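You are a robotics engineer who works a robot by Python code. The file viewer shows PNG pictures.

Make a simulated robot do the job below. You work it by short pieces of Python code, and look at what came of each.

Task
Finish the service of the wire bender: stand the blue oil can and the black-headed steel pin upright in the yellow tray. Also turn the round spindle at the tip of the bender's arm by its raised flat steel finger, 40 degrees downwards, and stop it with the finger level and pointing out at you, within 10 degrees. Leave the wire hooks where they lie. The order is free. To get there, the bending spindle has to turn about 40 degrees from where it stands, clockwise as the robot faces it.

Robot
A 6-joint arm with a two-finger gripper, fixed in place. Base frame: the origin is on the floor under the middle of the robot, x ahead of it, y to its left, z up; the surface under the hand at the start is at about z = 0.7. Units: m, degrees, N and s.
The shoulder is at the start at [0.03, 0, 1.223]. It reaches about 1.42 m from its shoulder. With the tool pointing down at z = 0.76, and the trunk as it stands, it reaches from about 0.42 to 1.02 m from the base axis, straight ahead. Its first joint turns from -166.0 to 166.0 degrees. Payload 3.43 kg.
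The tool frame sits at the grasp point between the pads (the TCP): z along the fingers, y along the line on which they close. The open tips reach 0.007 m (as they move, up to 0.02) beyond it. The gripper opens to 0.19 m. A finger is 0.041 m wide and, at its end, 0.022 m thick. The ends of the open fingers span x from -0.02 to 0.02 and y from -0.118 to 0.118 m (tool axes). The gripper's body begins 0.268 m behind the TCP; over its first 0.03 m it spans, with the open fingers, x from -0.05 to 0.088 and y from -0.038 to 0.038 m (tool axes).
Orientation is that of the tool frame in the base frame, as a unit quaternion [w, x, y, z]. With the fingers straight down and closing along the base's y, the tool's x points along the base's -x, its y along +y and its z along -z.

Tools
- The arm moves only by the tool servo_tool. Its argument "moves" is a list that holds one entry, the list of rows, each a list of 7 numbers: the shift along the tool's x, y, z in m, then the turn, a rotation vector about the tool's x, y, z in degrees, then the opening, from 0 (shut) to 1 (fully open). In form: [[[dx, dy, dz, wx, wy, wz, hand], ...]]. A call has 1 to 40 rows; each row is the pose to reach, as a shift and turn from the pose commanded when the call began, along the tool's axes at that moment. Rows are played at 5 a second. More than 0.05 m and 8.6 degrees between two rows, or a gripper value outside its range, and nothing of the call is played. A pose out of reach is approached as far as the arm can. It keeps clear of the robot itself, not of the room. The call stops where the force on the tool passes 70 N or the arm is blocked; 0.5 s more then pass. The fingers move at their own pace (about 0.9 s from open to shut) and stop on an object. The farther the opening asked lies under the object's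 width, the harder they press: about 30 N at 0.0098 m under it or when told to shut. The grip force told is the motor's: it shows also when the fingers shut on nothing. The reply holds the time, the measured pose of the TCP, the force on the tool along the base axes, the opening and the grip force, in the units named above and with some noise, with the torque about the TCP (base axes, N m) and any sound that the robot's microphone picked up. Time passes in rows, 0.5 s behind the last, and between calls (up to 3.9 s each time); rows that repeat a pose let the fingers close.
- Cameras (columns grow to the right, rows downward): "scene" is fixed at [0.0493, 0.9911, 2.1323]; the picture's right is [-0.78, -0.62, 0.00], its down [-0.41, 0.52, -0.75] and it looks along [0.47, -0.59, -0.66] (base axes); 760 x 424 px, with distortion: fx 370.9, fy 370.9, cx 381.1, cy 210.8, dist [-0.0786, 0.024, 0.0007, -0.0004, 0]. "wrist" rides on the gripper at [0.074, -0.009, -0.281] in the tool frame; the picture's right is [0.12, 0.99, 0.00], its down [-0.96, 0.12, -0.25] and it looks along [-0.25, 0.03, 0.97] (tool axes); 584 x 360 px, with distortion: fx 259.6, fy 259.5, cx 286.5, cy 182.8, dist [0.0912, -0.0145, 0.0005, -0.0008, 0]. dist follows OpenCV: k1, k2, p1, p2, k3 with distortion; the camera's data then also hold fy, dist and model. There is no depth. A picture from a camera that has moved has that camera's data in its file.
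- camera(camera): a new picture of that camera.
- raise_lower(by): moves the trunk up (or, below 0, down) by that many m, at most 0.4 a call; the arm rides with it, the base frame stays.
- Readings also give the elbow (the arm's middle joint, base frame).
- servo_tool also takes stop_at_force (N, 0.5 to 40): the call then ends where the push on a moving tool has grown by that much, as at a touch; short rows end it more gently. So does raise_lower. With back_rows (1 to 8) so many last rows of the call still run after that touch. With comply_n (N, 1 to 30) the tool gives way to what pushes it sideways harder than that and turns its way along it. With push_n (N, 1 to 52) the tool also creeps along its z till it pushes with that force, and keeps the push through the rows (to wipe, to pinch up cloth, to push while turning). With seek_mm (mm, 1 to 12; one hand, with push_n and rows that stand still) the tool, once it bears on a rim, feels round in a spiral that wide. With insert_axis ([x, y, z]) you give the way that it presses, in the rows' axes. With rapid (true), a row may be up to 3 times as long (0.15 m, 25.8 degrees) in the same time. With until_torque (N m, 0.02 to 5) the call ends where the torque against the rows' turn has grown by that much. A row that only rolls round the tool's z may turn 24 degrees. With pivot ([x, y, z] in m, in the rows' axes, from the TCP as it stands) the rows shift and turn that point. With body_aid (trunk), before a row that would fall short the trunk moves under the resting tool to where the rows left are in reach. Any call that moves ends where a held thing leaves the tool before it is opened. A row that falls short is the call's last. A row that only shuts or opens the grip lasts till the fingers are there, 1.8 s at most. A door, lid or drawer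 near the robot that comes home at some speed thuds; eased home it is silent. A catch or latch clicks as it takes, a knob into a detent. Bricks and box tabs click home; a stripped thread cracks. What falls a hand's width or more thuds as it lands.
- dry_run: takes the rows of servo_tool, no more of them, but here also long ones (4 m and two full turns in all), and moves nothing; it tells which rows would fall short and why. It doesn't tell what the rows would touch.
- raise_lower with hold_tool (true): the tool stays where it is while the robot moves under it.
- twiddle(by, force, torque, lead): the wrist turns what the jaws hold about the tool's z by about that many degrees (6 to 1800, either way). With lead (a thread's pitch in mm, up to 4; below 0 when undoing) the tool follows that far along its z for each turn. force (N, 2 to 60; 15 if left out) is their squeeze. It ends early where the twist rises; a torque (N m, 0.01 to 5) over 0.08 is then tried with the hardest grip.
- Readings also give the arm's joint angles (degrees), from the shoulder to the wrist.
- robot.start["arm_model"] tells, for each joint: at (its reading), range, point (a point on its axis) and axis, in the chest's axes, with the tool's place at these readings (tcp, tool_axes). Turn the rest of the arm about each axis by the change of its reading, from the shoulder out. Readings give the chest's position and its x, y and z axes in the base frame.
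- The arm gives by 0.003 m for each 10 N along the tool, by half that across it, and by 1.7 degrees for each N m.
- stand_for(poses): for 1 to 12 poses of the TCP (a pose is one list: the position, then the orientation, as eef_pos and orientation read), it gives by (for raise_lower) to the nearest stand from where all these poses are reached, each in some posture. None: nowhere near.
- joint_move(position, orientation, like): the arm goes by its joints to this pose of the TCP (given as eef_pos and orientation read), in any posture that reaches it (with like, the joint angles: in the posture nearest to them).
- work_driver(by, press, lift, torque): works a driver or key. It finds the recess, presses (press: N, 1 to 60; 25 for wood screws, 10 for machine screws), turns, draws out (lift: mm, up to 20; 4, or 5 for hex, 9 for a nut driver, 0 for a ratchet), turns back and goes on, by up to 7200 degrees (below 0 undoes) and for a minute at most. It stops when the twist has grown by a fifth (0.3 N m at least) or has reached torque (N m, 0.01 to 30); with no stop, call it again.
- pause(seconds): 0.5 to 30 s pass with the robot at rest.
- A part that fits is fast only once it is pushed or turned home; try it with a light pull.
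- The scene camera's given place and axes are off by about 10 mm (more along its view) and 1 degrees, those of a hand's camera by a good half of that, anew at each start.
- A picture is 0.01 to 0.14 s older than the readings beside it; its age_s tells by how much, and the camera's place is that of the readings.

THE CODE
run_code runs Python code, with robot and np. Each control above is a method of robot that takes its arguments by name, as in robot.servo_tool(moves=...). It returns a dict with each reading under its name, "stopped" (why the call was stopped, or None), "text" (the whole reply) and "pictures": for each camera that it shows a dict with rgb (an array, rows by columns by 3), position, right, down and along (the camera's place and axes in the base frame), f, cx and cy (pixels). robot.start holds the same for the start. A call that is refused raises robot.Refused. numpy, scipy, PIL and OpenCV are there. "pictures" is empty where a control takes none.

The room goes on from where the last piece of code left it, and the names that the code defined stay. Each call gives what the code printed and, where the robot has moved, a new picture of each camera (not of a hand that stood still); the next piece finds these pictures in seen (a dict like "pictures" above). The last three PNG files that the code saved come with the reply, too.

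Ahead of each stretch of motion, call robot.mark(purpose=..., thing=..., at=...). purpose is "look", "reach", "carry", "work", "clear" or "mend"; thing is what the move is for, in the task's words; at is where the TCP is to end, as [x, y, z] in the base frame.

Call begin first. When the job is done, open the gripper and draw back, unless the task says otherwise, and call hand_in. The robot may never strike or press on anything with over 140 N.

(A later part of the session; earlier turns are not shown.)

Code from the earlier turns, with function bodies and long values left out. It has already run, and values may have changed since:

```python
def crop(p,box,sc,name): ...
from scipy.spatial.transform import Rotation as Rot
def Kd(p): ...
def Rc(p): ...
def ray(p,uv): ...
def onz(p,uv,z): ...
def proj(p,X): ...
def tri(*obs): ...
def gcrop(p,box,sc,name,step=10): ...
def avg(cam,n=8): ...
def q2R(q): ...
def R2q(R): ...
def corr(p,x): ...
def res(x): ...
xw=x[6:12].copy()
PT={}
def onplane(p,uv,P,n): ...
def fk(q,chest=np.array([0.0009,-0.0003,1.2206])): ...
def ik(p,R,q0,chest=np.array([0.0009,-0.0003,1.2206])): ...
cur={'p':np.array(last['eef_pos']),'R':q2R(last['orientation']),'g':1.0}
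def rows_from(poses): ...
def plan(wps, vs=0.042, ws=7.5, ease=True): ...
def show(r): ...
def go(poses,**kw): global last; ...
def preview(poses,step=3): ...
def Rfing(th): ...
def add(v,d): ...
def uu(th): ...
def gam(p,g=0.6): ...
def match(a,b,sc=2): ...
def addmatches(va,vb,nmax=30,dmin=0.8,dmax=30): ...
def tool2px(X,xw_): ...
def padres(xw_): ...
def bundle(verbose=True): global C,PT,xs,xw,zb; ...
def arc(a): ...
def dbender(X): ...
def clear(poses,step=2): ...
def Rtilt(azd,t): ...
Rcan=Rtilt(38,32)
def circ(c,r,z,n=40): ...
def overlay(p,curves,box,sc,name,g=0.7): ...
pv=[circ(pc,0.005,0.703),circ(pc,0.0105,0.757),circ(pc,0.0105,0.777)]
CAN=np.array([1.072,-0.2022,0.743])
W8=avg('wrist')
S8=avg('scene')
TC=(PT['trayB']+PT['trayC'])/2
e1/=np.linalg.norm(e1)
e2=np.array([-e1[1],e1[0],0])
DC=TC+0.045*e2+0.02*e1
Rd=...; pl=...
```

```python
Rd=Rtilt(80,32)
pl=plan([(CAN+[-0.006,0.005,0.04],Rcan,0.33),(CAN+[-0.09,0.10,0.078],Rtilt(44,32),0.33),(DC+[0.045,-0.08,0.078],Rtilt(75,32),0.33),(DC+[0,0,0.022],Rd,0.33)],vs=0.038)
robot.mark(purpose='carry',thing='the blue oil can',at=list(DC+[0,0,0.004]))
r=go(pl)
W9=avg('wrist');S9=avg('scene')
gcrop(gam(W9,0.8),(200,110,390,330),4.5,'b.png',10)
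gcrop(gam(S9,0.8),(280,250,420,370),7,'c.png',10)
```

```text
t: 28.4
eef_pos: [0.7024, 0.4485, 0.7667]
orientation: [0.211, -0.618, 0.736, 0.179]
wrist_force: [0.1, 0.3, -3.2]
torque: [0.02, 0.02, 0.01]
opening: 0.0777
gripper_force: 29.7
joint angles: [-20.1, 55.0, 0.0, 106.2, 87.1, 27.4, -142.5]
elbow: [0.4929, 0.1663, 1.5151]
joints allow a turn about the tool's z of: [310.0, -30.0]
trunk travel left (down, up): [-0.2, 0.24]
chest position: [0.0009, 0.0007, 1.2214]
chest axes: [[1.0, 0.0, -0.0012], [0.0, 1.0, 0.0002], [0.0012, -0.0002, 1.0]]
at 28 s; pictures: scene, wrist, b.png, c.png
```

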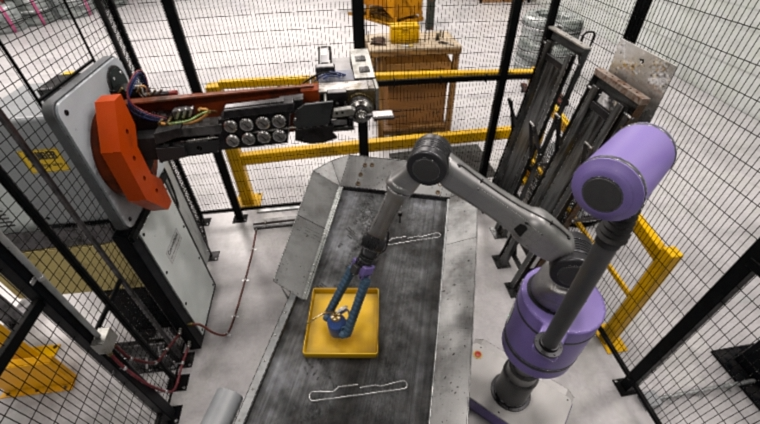

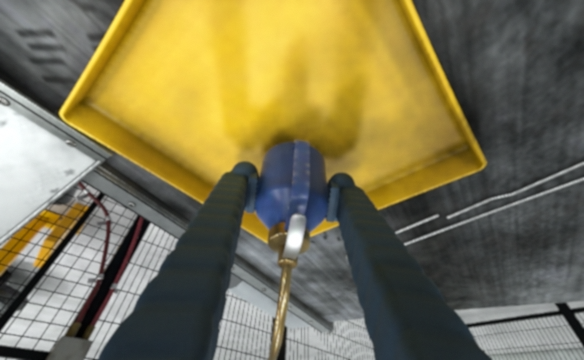

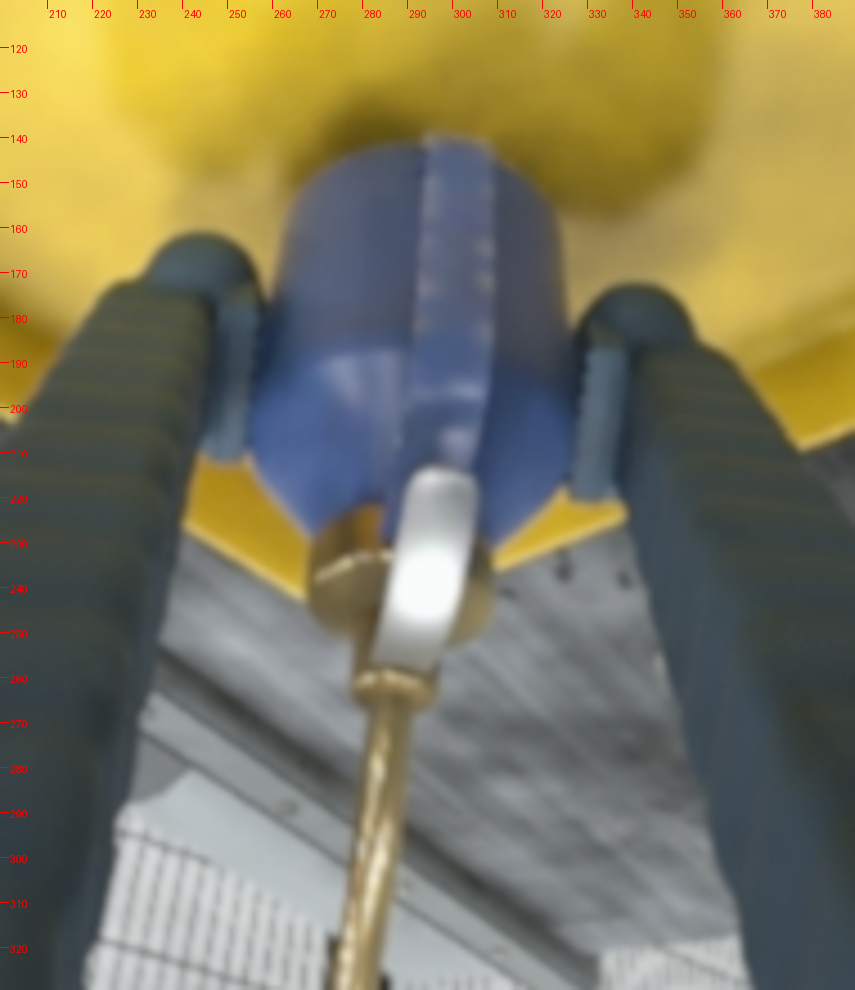

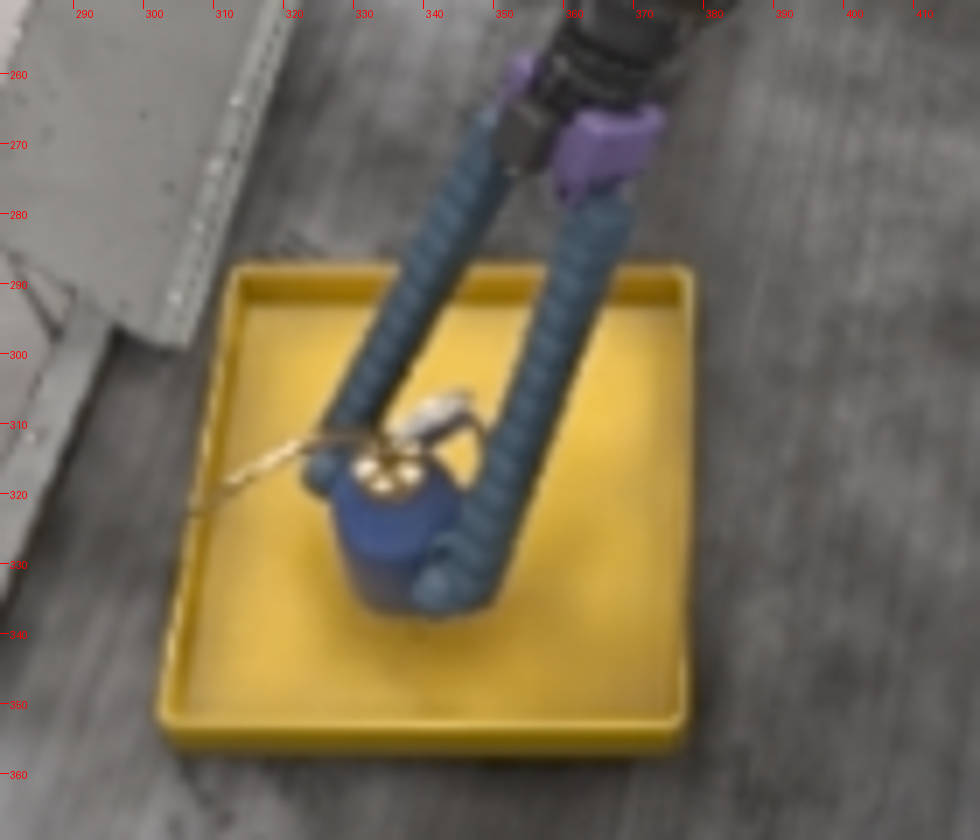

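```python
p0=cur['p'].copy()
r=go([(p0-[0,0,d],Rd,0.33) for d in (0.005,0.010,0.013,0.015,0.017,0.019,0.021,0.023,0.025)],stop_at_force=3)
```

```text
t: 30.4
eef_pos: [0.7001, 0.4466, 0.7497]
orientation: [0.211, -0.618, 0.736, 0.179]
wrist_force: [0.3, 0.9, -3.3]
torque: [0.04, -0.04, -0.01]
opening: 0.0777
gripper_force: 29.7
joint angles: [-20.0, 56.6, 0.0, 105.8, 89.4, 27.4, -145.1]
elbow: [0.5015, 0.171, 1.4996]
joints allow a turn about the tool's z of: [320.0, -30.0]
trunk travel left (down, up): [-0.2, 0.24]
chest position: [0.0008, 0.001, 1.2214]
chest axes: [[1.0, 0.0, -0.0012], [0.0, 1.0, -0.0001], [0.0012, 0.0001, 1.0]]
stopped in row 8: the force on the tool changed by as much as was asked; the commanded pose now lies on the row's line, as far along as the tool got
at 30 s; pictures: scene, wrist
```

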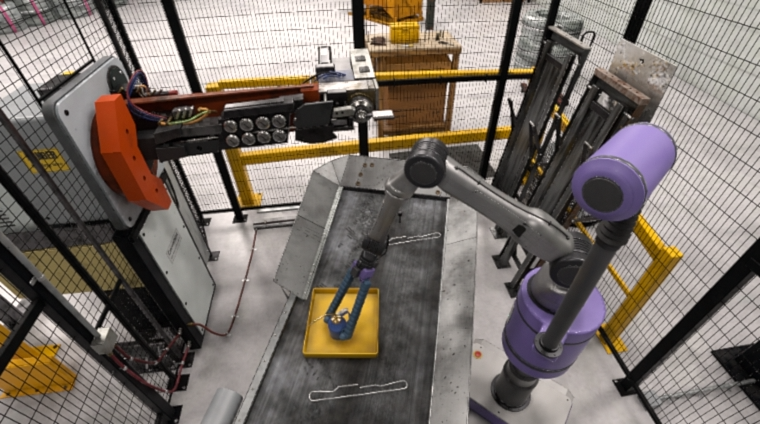

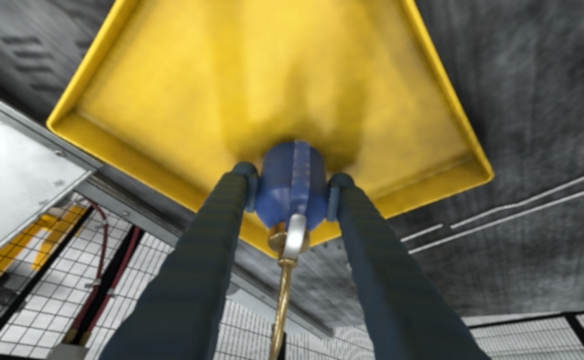

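```python
p0=cur['p']-[0,0,0.0012]
up=p0-0.15*Rd[:,2]
robot.mark(purpose='clear',thing='the blue oil can',at=list(up))
pl=[(p0,Rd,0.33),(p0,Rd,0.58)]+[(p0-d*Rd[:,2],Rd,0.6) for d in (0.012,0.04,0.08,0.12,0.15)]
r=go(pl)
PIN=np.array([0.890,-0.2655,0.767]);Rp=Rtilt(38,26)
prep=PIN-0.075*Rp[:,2]
pl=plan([([0.76,0.05,0.875],Rtilt(62,29),0.45),(prep+[-0.02,0.02,0.02],Rtilt(40,26),0.32),(prep,Rp,0.32)])
clear(pl,2)
```

```text
t: 32.5
eef_pos: [0.6854, 0.3691, 0.8724]
orientation: [0.21, -0.619, 0.736, 0.175]
wrist_force: [0.4, -0.3, 0.2]
torque: [0.03, -0.03, 0.01]
opening: 0.1138
gripper_force: 0.1
joint angles: [-14.1, 43.4, 0.0, 113.5, 74.3, 29.8, -134.4]
elbow: [0.4397, 0.105, 1.6073]
joints allow a turn about the tool's z of: [300.0, -40.0]
trunk travel left (down, up): [-0.2, 0.24]
chest position: [0.0006, 0.0008, 1.2213]
chest axes: [[1.0, 0.0, -0.001], [0.0, 1.0, 0.0001], [0.001, -0.0001, 1.0]]
0 [0.6897 0.3526 0.8757] [ -12.   43.    0.  114.   74.   30. -135.] 0.0 wrist [0.65 0.14 1.23] gap fore/hand/fing/cam [0.271 0.276 0.341 0.332]
2 [0.7048 0.284  0.8757] [  -7.   43.   -0.  115.   73.   30. -135.] 0.0 wrist [0.65 0.08 1.23] gap fore/hand/fing/cam [0.247 0.252 0.301 0.31 ]
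4 [0.7226 0.2057 0.8755] [  -1.   42.   -0.  115.   70.   31. -135.] 0.0 wrist [0.65 0.01 1.23] gap fore/hand/fing/cam [0.225 0.23  0.265 0.297]
6 [0.7411 0.1275 0.8753] [   6.   43.   -0.  114.   66.   31. -132.] 0.0 wrist [ 0.66 -0.06  1.24] gap fore/hand/fing/cam [0.2   0.205 0.245 0.298]
8 [0.7601 0.0495 0.875 ] [  11.   43.   -0.  111.   62.   32. -129.] 0.0 wrist [ 0.67 -0.13  1.24] gap fore/hand/fing/cam [0.189 0.194 0.243 0.309]
10 [ 0.7772 -0.029   0.8739] [  17.   44.   -0.  108.   57.   33. -124.] 0.0 wrist [ 0.67 -0.19  1.24] gap fore/hand/fing/cam [0.174 0.179 0.258 0.314]
12 [ 0.793  -0.1077  0.8711] [  22.   46.   -0.  104.   53.   34. -120.] 0.0 wrist [ 0.67 -0.26  1.24] gap fore/hand/fing/cam [0.178 0.183 0.267 0.32 ]
14 [ 0.8119 -0.1855  0.8657] [  26.   48.   -0.   98.   49.   35. -114.] 0.0 wrist [ 0.68 -0.32  1.24] gap fore/hand/fing/cam [0.193 0.2   0.277 0.336]
16 [ 0.8407 -0.2596  0.8557] [  29.   52.   -0.   91.   44.   36. -106.] 0.0 wrist [ 0.7  -0.38  1.23] gap fore/hand/fing/cam [0.21  0.22  0.284 0.355]
18 [ 0.8641 -0.2857  0.8344] [  30.   55.   -0.   86.   43.   37. -102.] 0.0 wrist [ 0.72 -0.4   1.21] gap fore/hand/fing/cam [0.214 0.231 0.293 0.361]
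every row is in reach
at 33 s; pictures: scene, wrist
```

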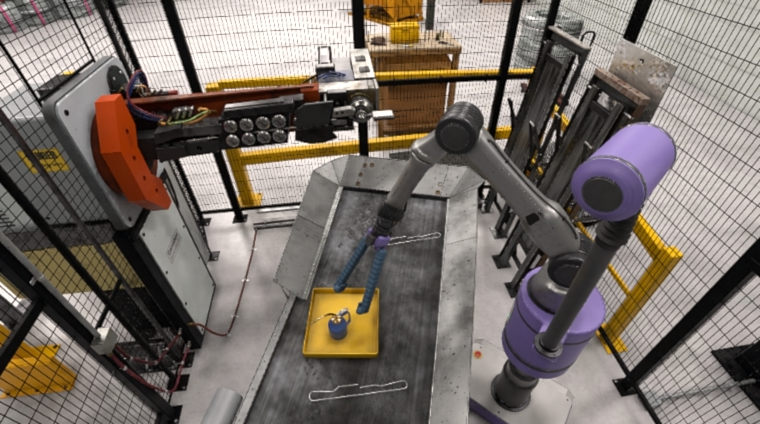

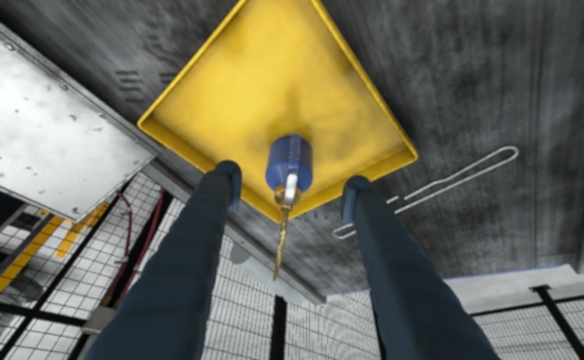

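```python
W10=avg('wrist')
robot.mark(purpose='reach',thing='the black-headed steel pin',at=list(prep))
r=go(pl)
W11=avg('wrist',16);S11=avg('scene')
overlay(corr(W11,xw),pv,(235,130,345,240),9,'a.png',0.6)
gcrop(gam(W11,0.6),(235,130,345,240),9,'b.png')
```

```text
t: 36.8
eef_pos: [0.8639, -0.2841, 0.8338]
orientation: [0.21, -0.318, 0.922, 0.074]
wrist_force: [-0.1, -0.4, 0.1]
torque: [-0.04, -0.02, -0.02]
opening: 0.0619
gripper_force: 0.0
joint angles: [29.9, 54.5, 0.0, 86.5, 42.6, 36.6, -102.2]
elbow: [0.4549, -0.2434, 1.5177]
joints allow a turn about the tool's z of: [270.0, -70.0]
trunk travel left (down, up): [-0.2, 0.24]
chest position: [0.0002, 0.001, 1.2214]
chest axes: [[1.0, 0.0, -0.0007], [0.0, 1.0, -0.0001], [0.0007, 0.0001, 1.0]]
at 37 s; pictures: scene, wrist, a.png, b.png
```

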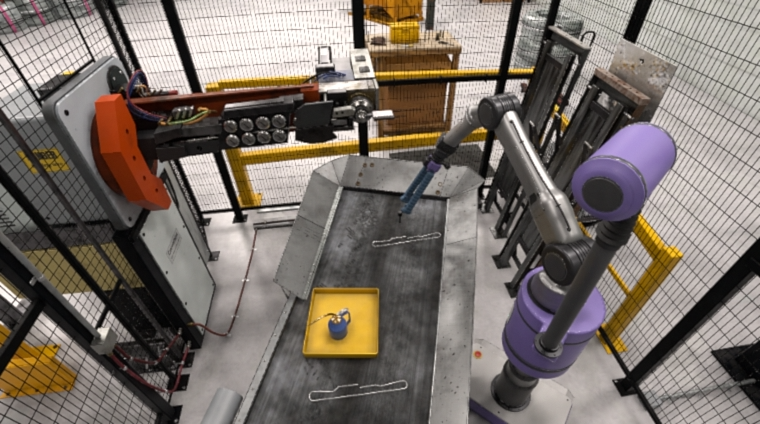

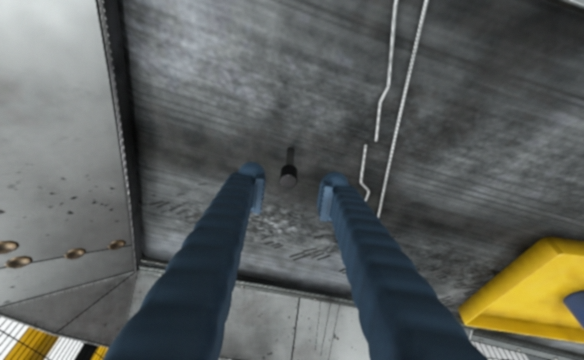

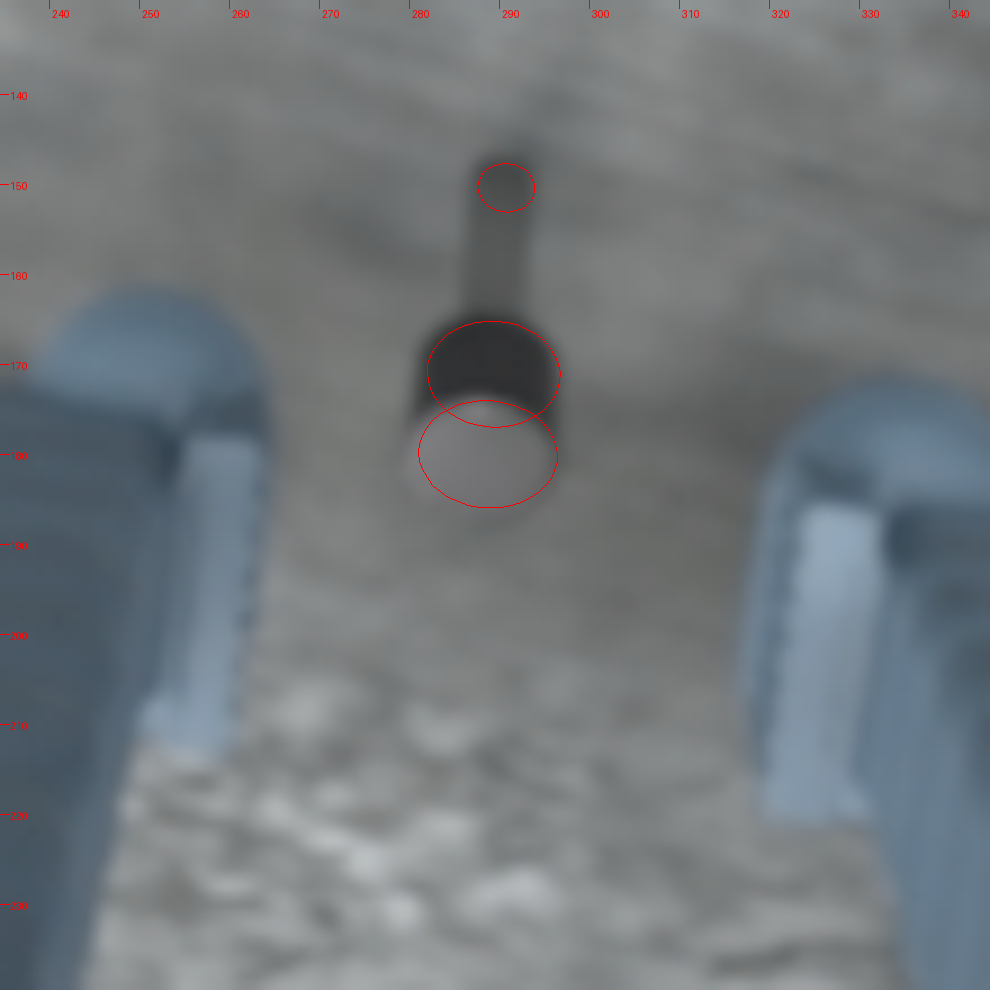

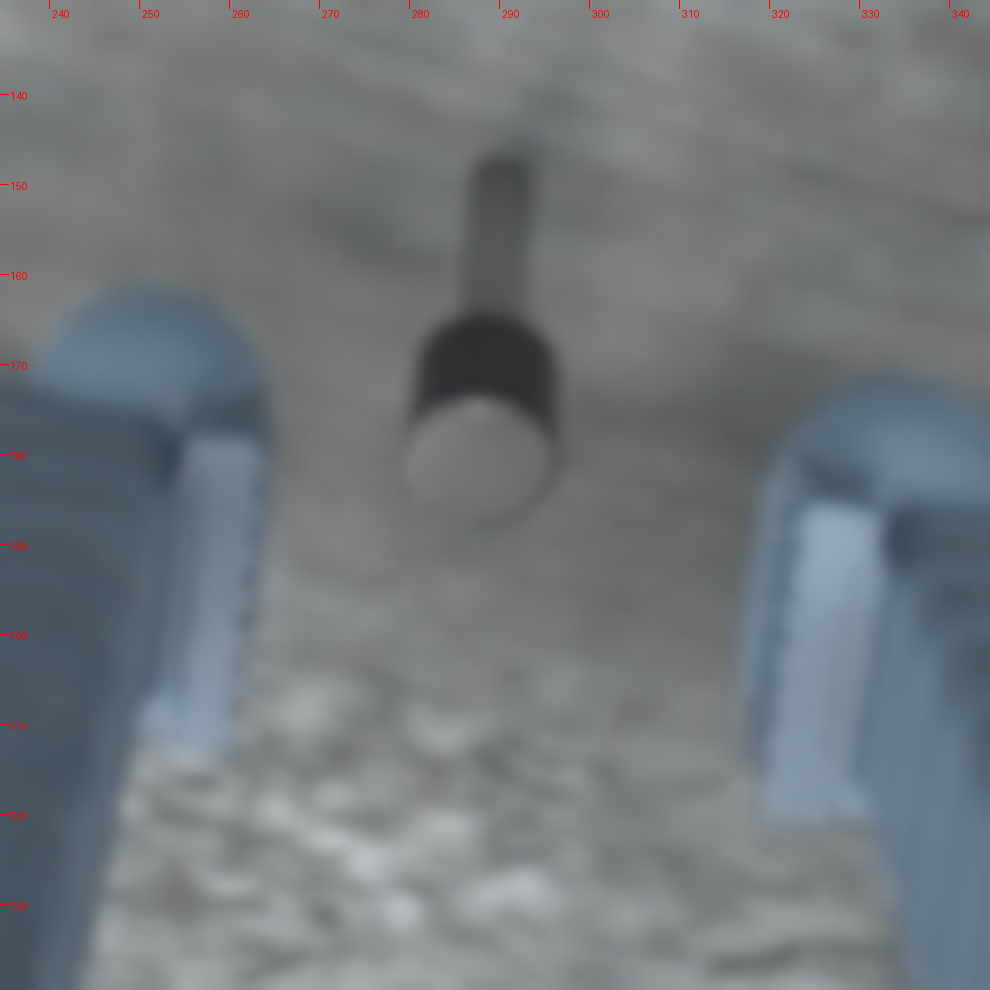

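```python
PIN=np.array([0.890,-0.2655,0.767])-0.0012*Rp[:,1]
robot.mark(purpose='reach',thing='the black-headed steel pin',at=list(PIN))
r=go(plan([(PIN,Rp,0.21)],vs=0.022))
W12=avg('wrist',16);S12=avg('scene')
gcrop(gam(W12,0.6),(235,130,345,240),9,'b.png')
gcrop(gam(S12,0.7),(375,185,435,235),14,'c.png')
```

```text
t: 38.8
eef_pos: [0.8919, -0.2659, 0.7697]
orientation: [0.213, -0.316, 0.922, 0.073]
wrist_force: [-0.7, -0.1, 0.5]
torque: [0.01, -0.03, 0.0]
opening: 0.0397
gripper_force: 0.1
joint angles: [27.8, 60.5, 0.0, 83.3, 46.2, 33.6, -104.2]
elbow: [0.4903, -0.2432, 1.4646]
joints allow a turn about the tool's z of: [270.0, -70.0]
trunk travel left (down, up): [-0.2, 0.24]
chest position: [0.0006, 0.001, 1.2214]
chest axes: [[1.0, 0.0, -0.0009], [0.0, 1.0, -0.0001], [0.0009, 0.0001, 1.0]]
at 39 s; pictures: scene, wrist, b.png, c.png
```

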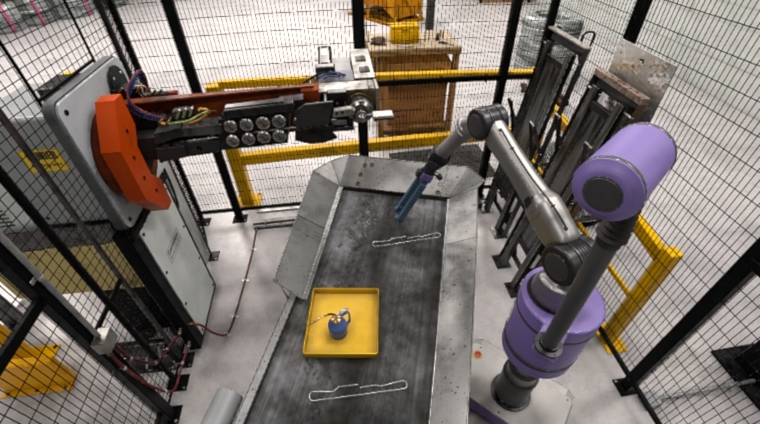

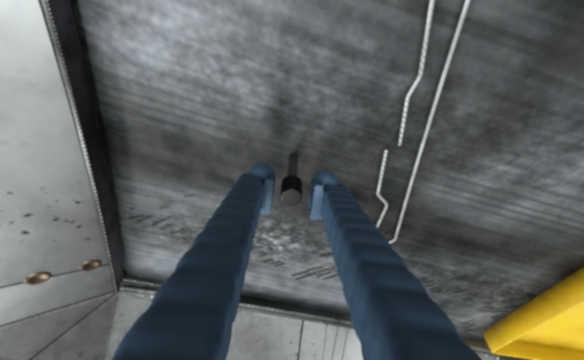

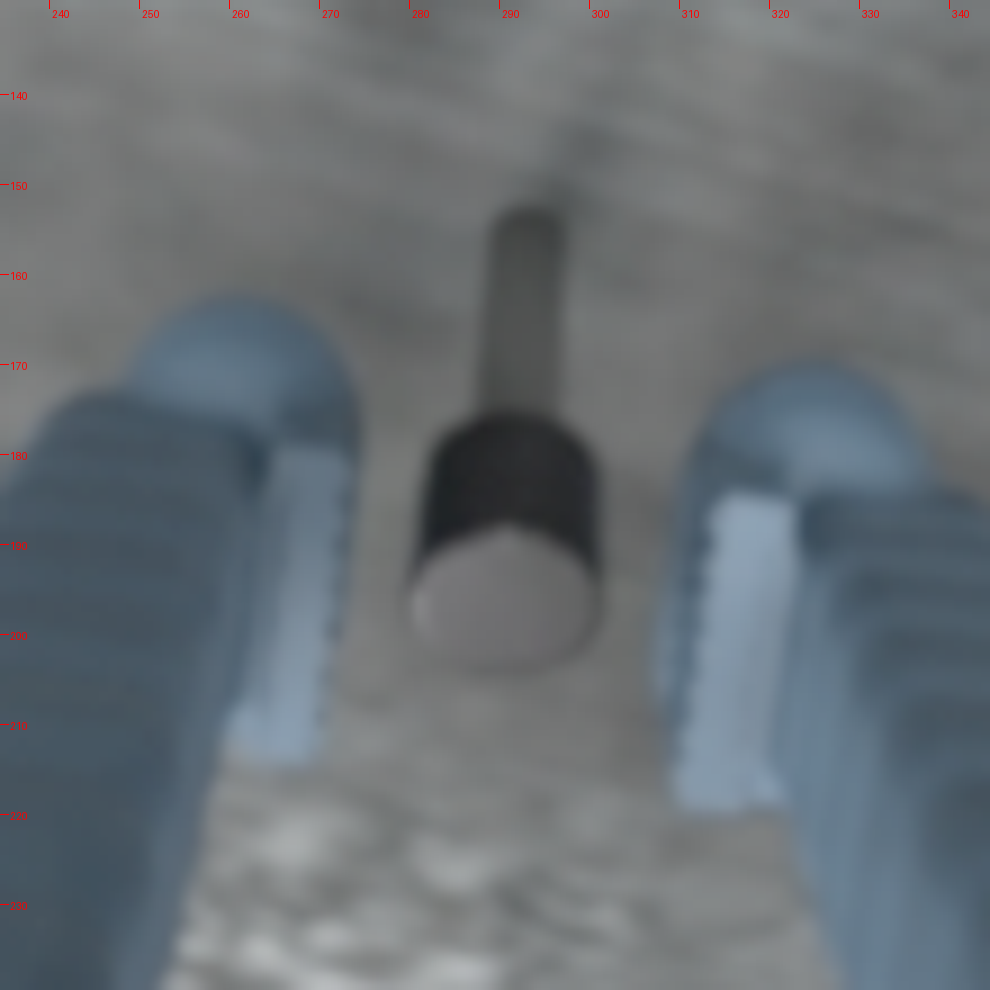

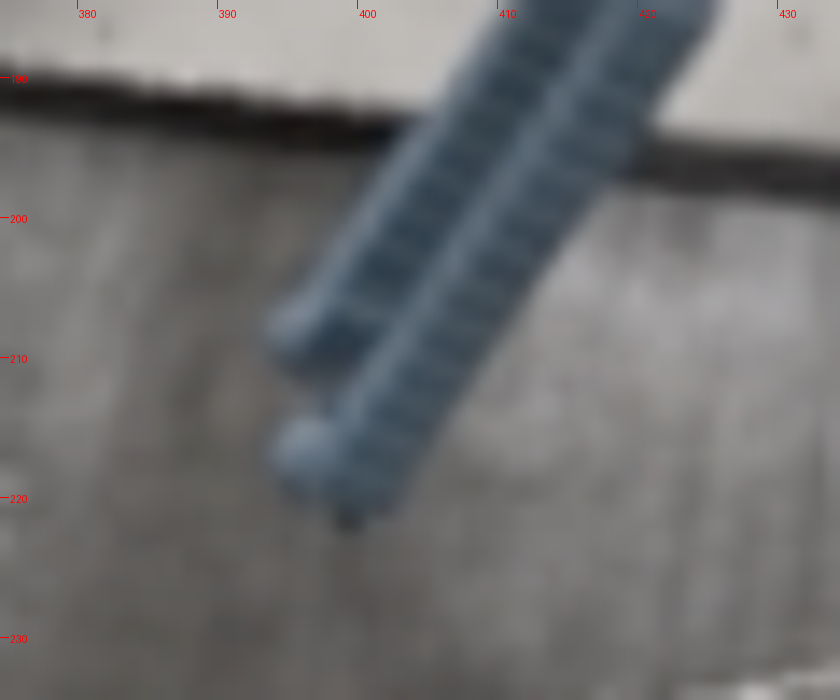

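```python
r=go([(PIN,Rp,0.16),(PIN,Rp,0.125),(PIN,Rp,0.08)])
zpick=r['eef_pos'][2]; Rpick=q2R(r['orientation'])
W13=avg('wrist',12)
gcrop(gam(W13,0.6),(235,130,345,240),9,'b.png')
DP=TC-0.07*e1-0.07*e2; DP[2]=PIN[2]; print(DP)
Rq=Rtilt(80,26)
pl=plan([(PIN+[-0.003,0.004,0.04],Rp,0.08),(PIN+[-0.045,0.11,0.075],Rtilt(46,26),0.08),(DP+[0.015,-0.06,0.075],Rtilt(77,26),0.08),(DP+[0,0,0.02],Rq,0.08)],vs=0.036)
clear(pl,2)
```

```text
t: 40.2
eef_pos: [0.8907, -0.2648, 0.7679]
orientation: [0.211, -0.316, 0.922, 0.074]
wrist_force: [-0.2, 1.3, 2.8]
mean force: [-0.11, 0.22, 0.4]
torque: [0.05, 0.05, -0.05]
opening: 0.0239
gripper_force: 22.9
joint angles: [27.7, 60.6, 0.0, 82.9, 45.5, 33.9, -103.4]
elbow: [0.4916, -0.2427, 1.4624]
joints allow a turn about the tool's z of: [270.0, -70.0]
trunk travel left (down, up): [-0.2, 0.24]
chest position: [0.0005, 0.0009, 1.2214]
chest axes: [[1.0, 0.0, -0.0009], [0.0, 1.0, 0.0], [0.0009, 0.0, 1.0]]
[0.7005 0.3025 0.767 ]
0 [ 0.8904 -0.266   0.7809] [  28.   60.   -0.   83.   45.   34. -103.] 0.0 wrist [ 0.75 -0.38  1.15] gap fore/hand/fing/cam [0.2   0.236 0.307 0.368]
2 [ 0.8766 -0.2373  0.8261] [  27.   55.   -0.   87.   44.   36. -103.] 0.0 wrist [ 0.74 -0.36  1.2 ] gap fore/hand/fing/cam [0.181 0.2   0.27  0.336]
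4 [ 0.8522 -0.174   0.841 ] [  24.   52.   -0.   94.   47.   34. -108.] 0.0 wrist [ 0.72 -0.3   1.21] gap fore/hand/fing/cam [0.162 0.173 0.258 0.323]
6 [ 0.8285 -0.1087  0.842 ] [  20.   50.   -0.   99.   51.   32. -114.] 0.0 wrist [ 0.71 -0.25  1.21] gap fore/hand/fing/cam [0.155 0.164 0.267 0.317]
8 [ 0.8055 -0.043   0.842 ] [  16.   48.   -0.  104.   54.   31. -118.] 0.0 wrist [ 0.7  -0.19  1.21] gap fore/hand/fing/cam [0.159 0.167 0.253 0.317]
10 [0.7831 0.0228 0.842 ] [  12.   47.   -0.  107.   57.   30. -123.] 0.0 wrist [ 0.69 -0.13  1.21] gap fore/hand/fing/cam [0.175 0.18  0.238 0.307]
12 [0.7615 0.089  0.842 ] [   7.   46.   -0.  110.   60.   29. -126.] 0.0 wrist [ 0.68 -0.08  1.21] gap fore/hand/fing/cam [0.183 0.188 0.236 0.293]
14 [0.7407 0.1554 0.842 ] [   1.   45.   -0.  111.   62.   28. -128.] 0.0 wrist [ 0.68 -0.02  1.21] gap fore/hand/fing/cam [0.203 0.208 0.248 0.287]
16 [0.7211 0.2221 0.842 ] [  -4.   45.   -0.  112.   62.   28. -128.] 0.0 wrist [0.67 0.05 1.21] gap fore/hand/fing/cam [0.217 0.222 0.273 0.289]
18 [0.7059 0.2799 0.8152] [  -9.   48.   -0.  111.   66.   27. -131.] 0.0 wrist [0.67 0.1  1.19] gap fore/hand/fing/cam [0.236 0.241 0.316 0.315]
20 [0.7005 0.3025 0.787 ] [ -11.   50.   -0.  111.   70.   26. -135.] 0.0 wrist [0.67 0.12 1.16] gap fore/hand/fing/cam [0.249 0.254 0.343 0.336]
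every row is in reach
at 40 s; pictures: scene, wrist, b.png
```

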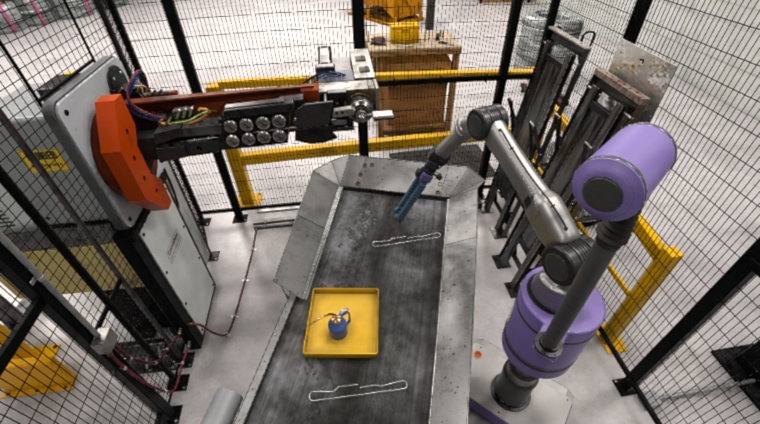

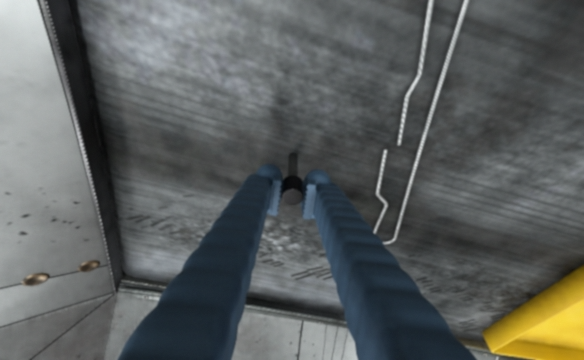

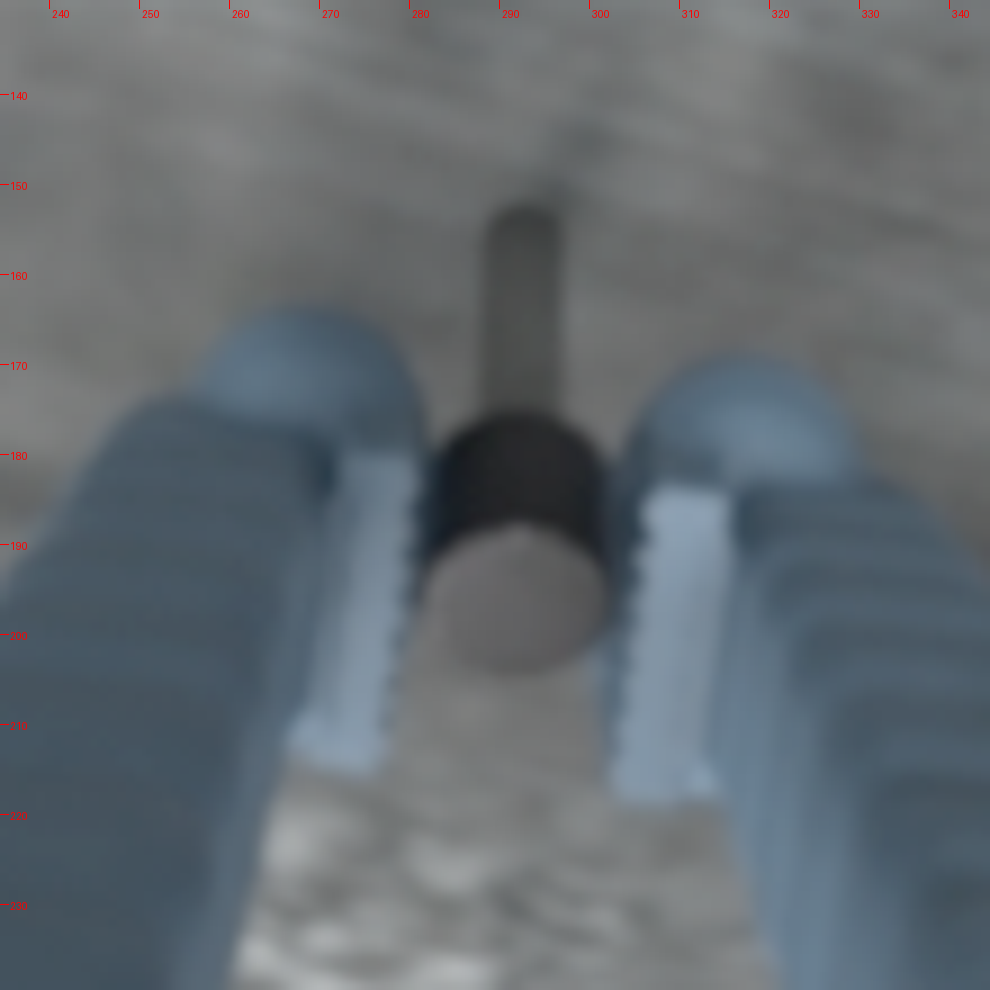

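```python
robot.mark(purpose='carry',thing='the black-headed steel pin',at=list(DP+[0,0,0.004]))
r=go(pl)
W14=avg('wrist',12);S14=avg('scene')
c14=corr(W14,xw); Rn=q2R(r['orientation']); pn=np.array(r['eef_pos'])
gcrop(gam(W14,0.6),(235,130,345,240),9,'b.png')
gcrop(gam(S14,0.8),(290,255,400,365),9,'c.png')
```

```text
t: 44.9
eef_pos: [0.7006, 0.3039, 0.7852]
orientation: [0.173, -0.627, 0.746, 0.142]
wrist_force: [1.5, -0.1, -0.3]
torque: [-0.03, -0.01, 0.0]
opening: 0.0239
gripper_force: 22.9
joint angles: [-11.2, 50.2, 0.0, 111.0, 71.4, 25.3, -136.2]
elbow: [0.4871, 0.0903, 1.5548]
joints allow a turn about the tool's z of: [310.0, -40.0]
trunk travel left (down, up): [-0.2, 0.24]
chest position: [0.0005, 0.0007, 1.2214]
chest axes: [[1.0, 0.0, -0.001], [0.0, 1.0, 0.0001], [0.001, -0.0001, 1.0]]
at 45 s; pictures: scene, wrist, b.png, c.png
```

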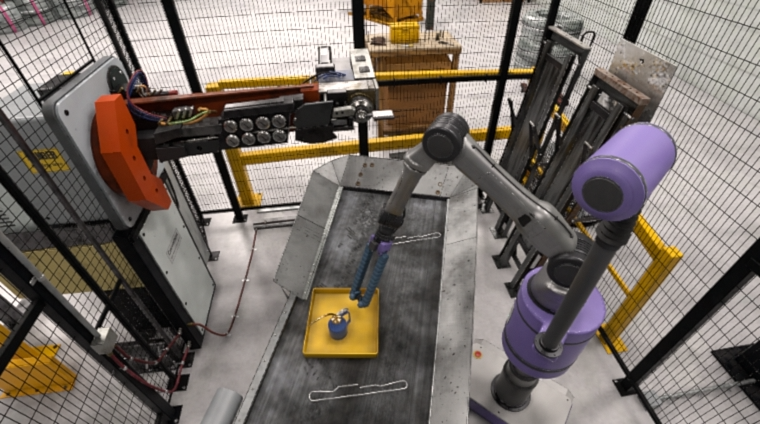

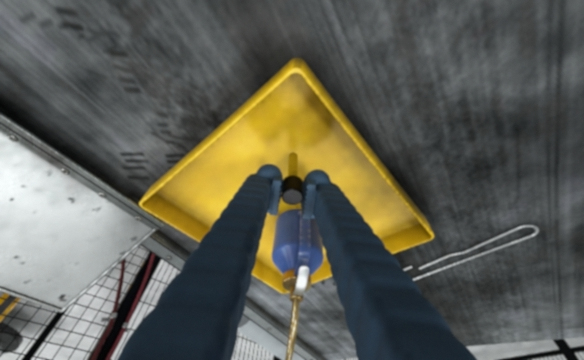

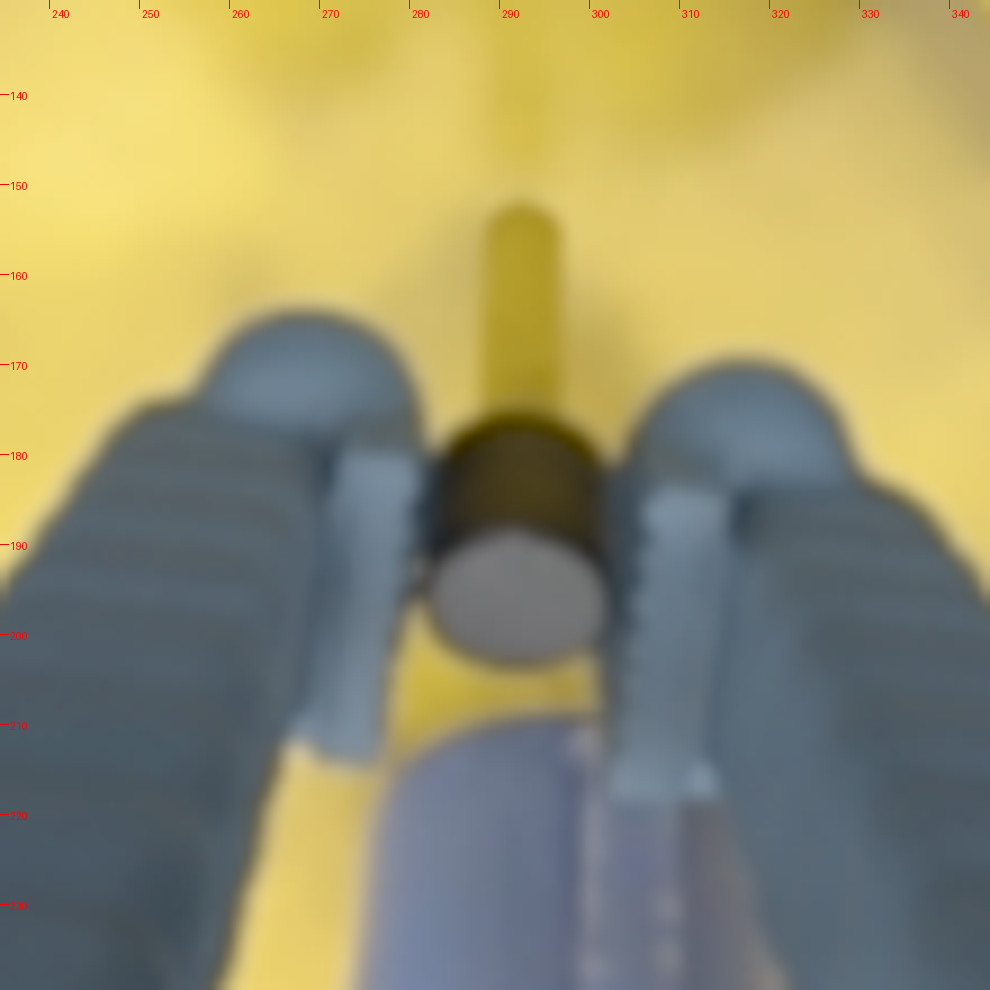

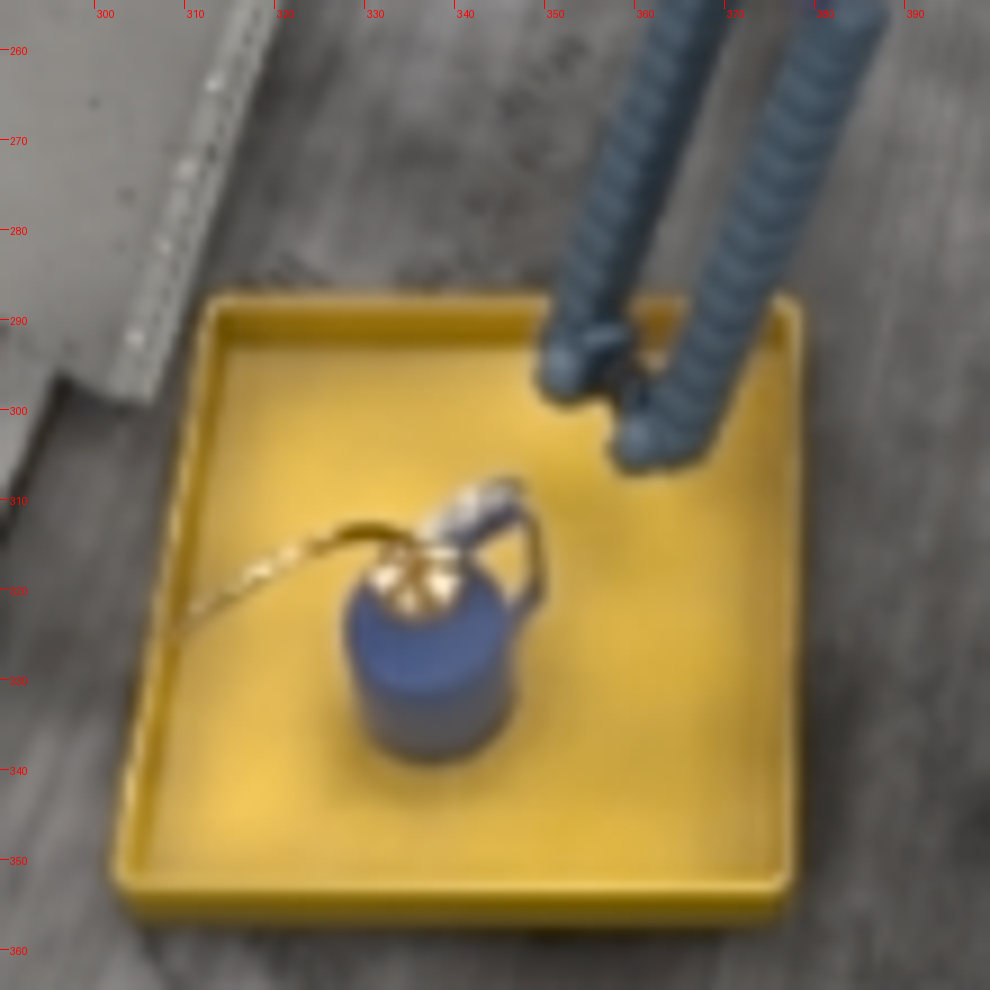

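```python
def lean(p,top,foot):
    c=corr(p,xw);n=np.cross(ray(c,top)[1],ray(c,foot)[1]);n/=np.linalg.norm(n)
    if n@c['right']<0:n=-n
    return np.degrees(np.arcsin(n[2])),n
print('standing',lean(W12,(290.6,196.5),(293,156)))
print('standing far',lean(W11,(287.9,180.5),(290.2,150)))
print('gripped',lean(W13,(291.9,196.3),(292.5,156)))
print('now',lean(W14,(291.9,196.3),(292.5,156)))
print(Rpick[2],Rn[2])
```

```text
standing (np.float64(-0.09955758613234507), array([-0.6681,  0.7441, -0.0017]))
standing far (np.float64(0.10420937347663951), array([-0.6544,  0.7561,  0.0018]))
gripped (np.float64(-1.332680461175544), array([-0.6939,  0.7197, -0.0233]))
now (np.float64(-1.72615834820302), array([-0.9974,  0.0651, -0.0301]))
[-0.4359  0.0031 -0.9   ] [-0.4363 -0.0051 -0.8998]
at 45 s; pictures: none, as the robot has not moved
```

```python
h=np.array([np.cos(np.radians(80)),np.sin(np.radians(80)),0])
def Rl(a): return Rot.from_rotvec(h*np.radians(a)).as_matrix()@Rq
p0=cur['p'].copy()
ds=[0.004,0.008,0.0105,0.012,0.0132,0.0144,0.0156,0.0168,0.018,0.0192,0.0204]
r=go([(p0-[0,0,d],Rl(min(1.5,0.75*(i+1))),0.08) for i,d in enumerate(ds)],stop_at_force=2.0)
W15=avg('wrist',12)
gcrop(gam(W15,0.6),(235,130,345,240),9,'b.png')
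print(lean(W15,(291.9,196.3),(292.5,156)))
```

```text
t: 46.9
eef_pos: [0.7004, 0.3042, 0.7719]
orientation: [0.163, -0.625, 0.748, 0.152]
wrist_force: [0.3, -0.4, -0.9]
torque: [0.02, -0.01, 0.0]
opening: 0.0239
gripper_force: 23.6
joint angles: [-11.0, 51.8, 0.0, 109.0, 67.9, 26.4, -132.6]
elbow: [0.4988, 0.0924, 1.538]
joints allow a turn about the tool's z of: [300.0, -40.0]
trunk travel left (down, up): [-0.2, 0.24]
chest position: [0.0006, 0.001, 1.2214]
chest axes: [[1.0, 0.0, -0.001], [0.0, 1.0, -0.0001], [0.001, 0.0001, 1.0]]
stopped in row 8: the force on the tool changed by as much as was asked; the commanded pose now lies on the row's line, as far along as the tool got
(np.float64(-0.1754833474471204), array([-0.9978,  0.0656, -0.0031]))
at 47 s; pictures: scene, wrist, b.png
```

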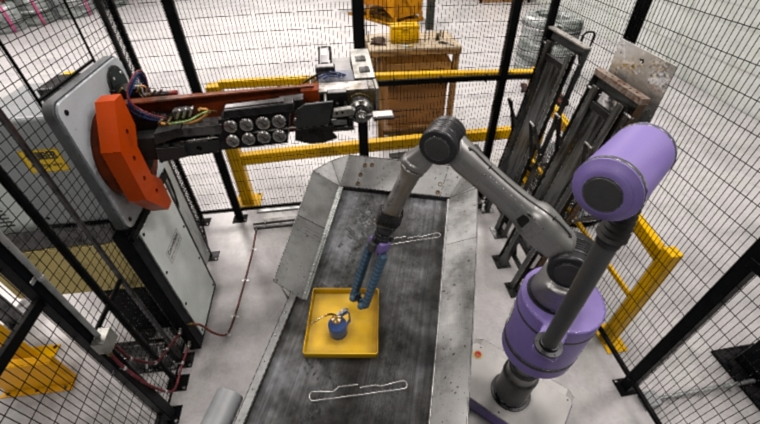

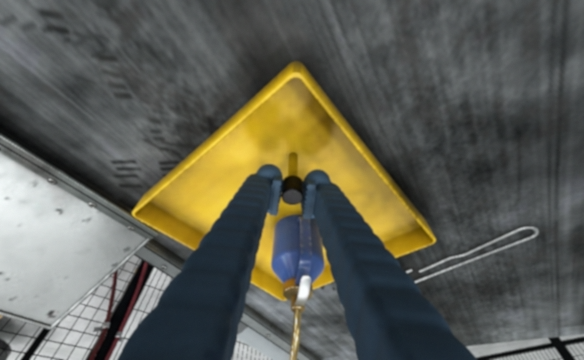

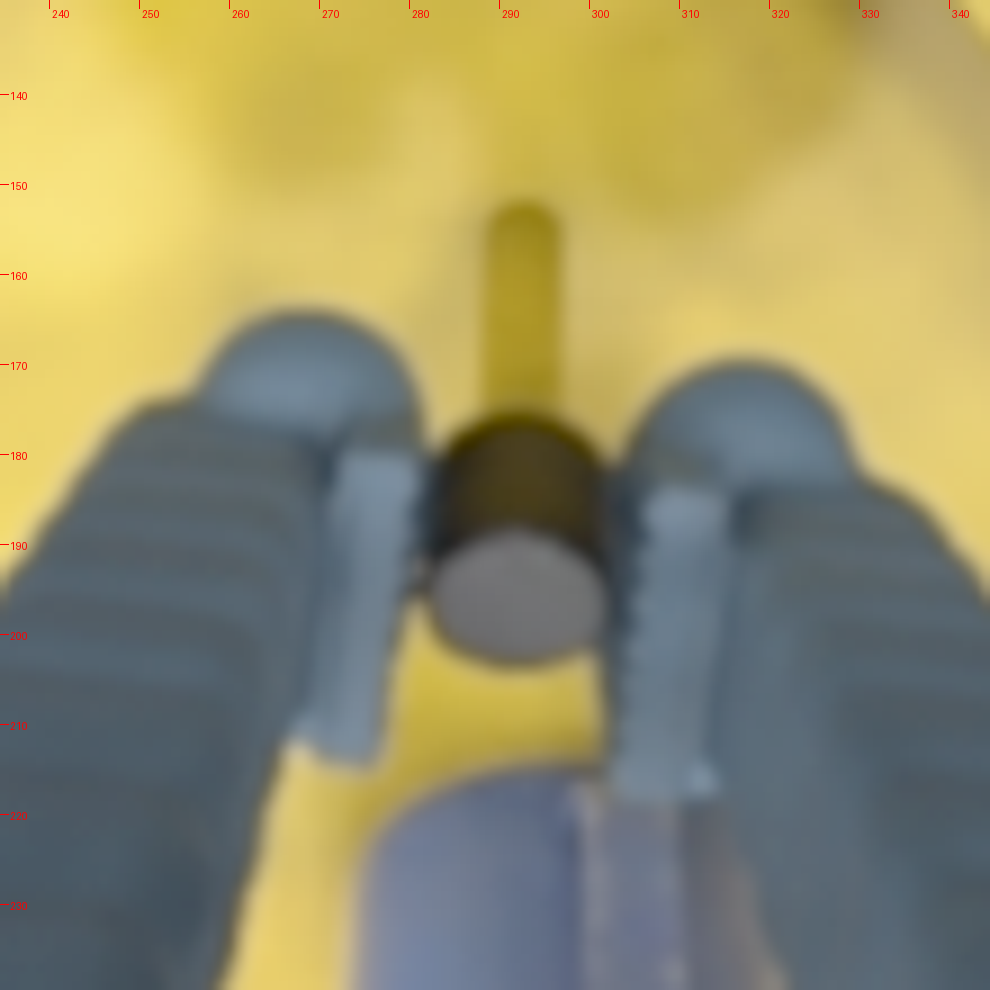

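```python
p0=cur['p']-[0,0,0.0003];R0=cur['R'].copy()
robot.mark(purpose='clear',thing='the black-headed steel pin',at=list(p0-0.16*R0[:,2]))
r=go([(p0,R0,g) for g in (0.112,0.135,0.17,0.28)])
W16=avg('wrist',12)
gcrop(gam(W16,0.6),(235,130,345,240),9,'b.png')
```

```text
t: 48.5
eef_pos: [0.7005, 0.3046, 0.7715]
orientation: [0.165, -0.625, 0.748, 0.153]
wrist_force: [0.1, -0.5, 0.5]
mean force: [0.1, 0.16, -0.23]
torque: [0.03, -0.01, 0.01]
opening: 0.0534
gripper_force: 0.0
joint angles: [-10.8, 52.0, 0.0, 109.2, 68.9, 26.6, -133.8]
elbow: [0.5008, 0.089, 1.5398]
joints allow a turn about the tool's z of: [300.0, -40.0]
trunk travel left (down, up): [-0.2, 0.24]
chest position: [0.0008, 0.0009, 1.2214]
chest axes: [[1.0, 0.0, -0.0012], [0.0, 1.0, 0.0], [0.0012, 0.0, 1.0]]
at 48 s; pictures: scene, wrist, b.png
```

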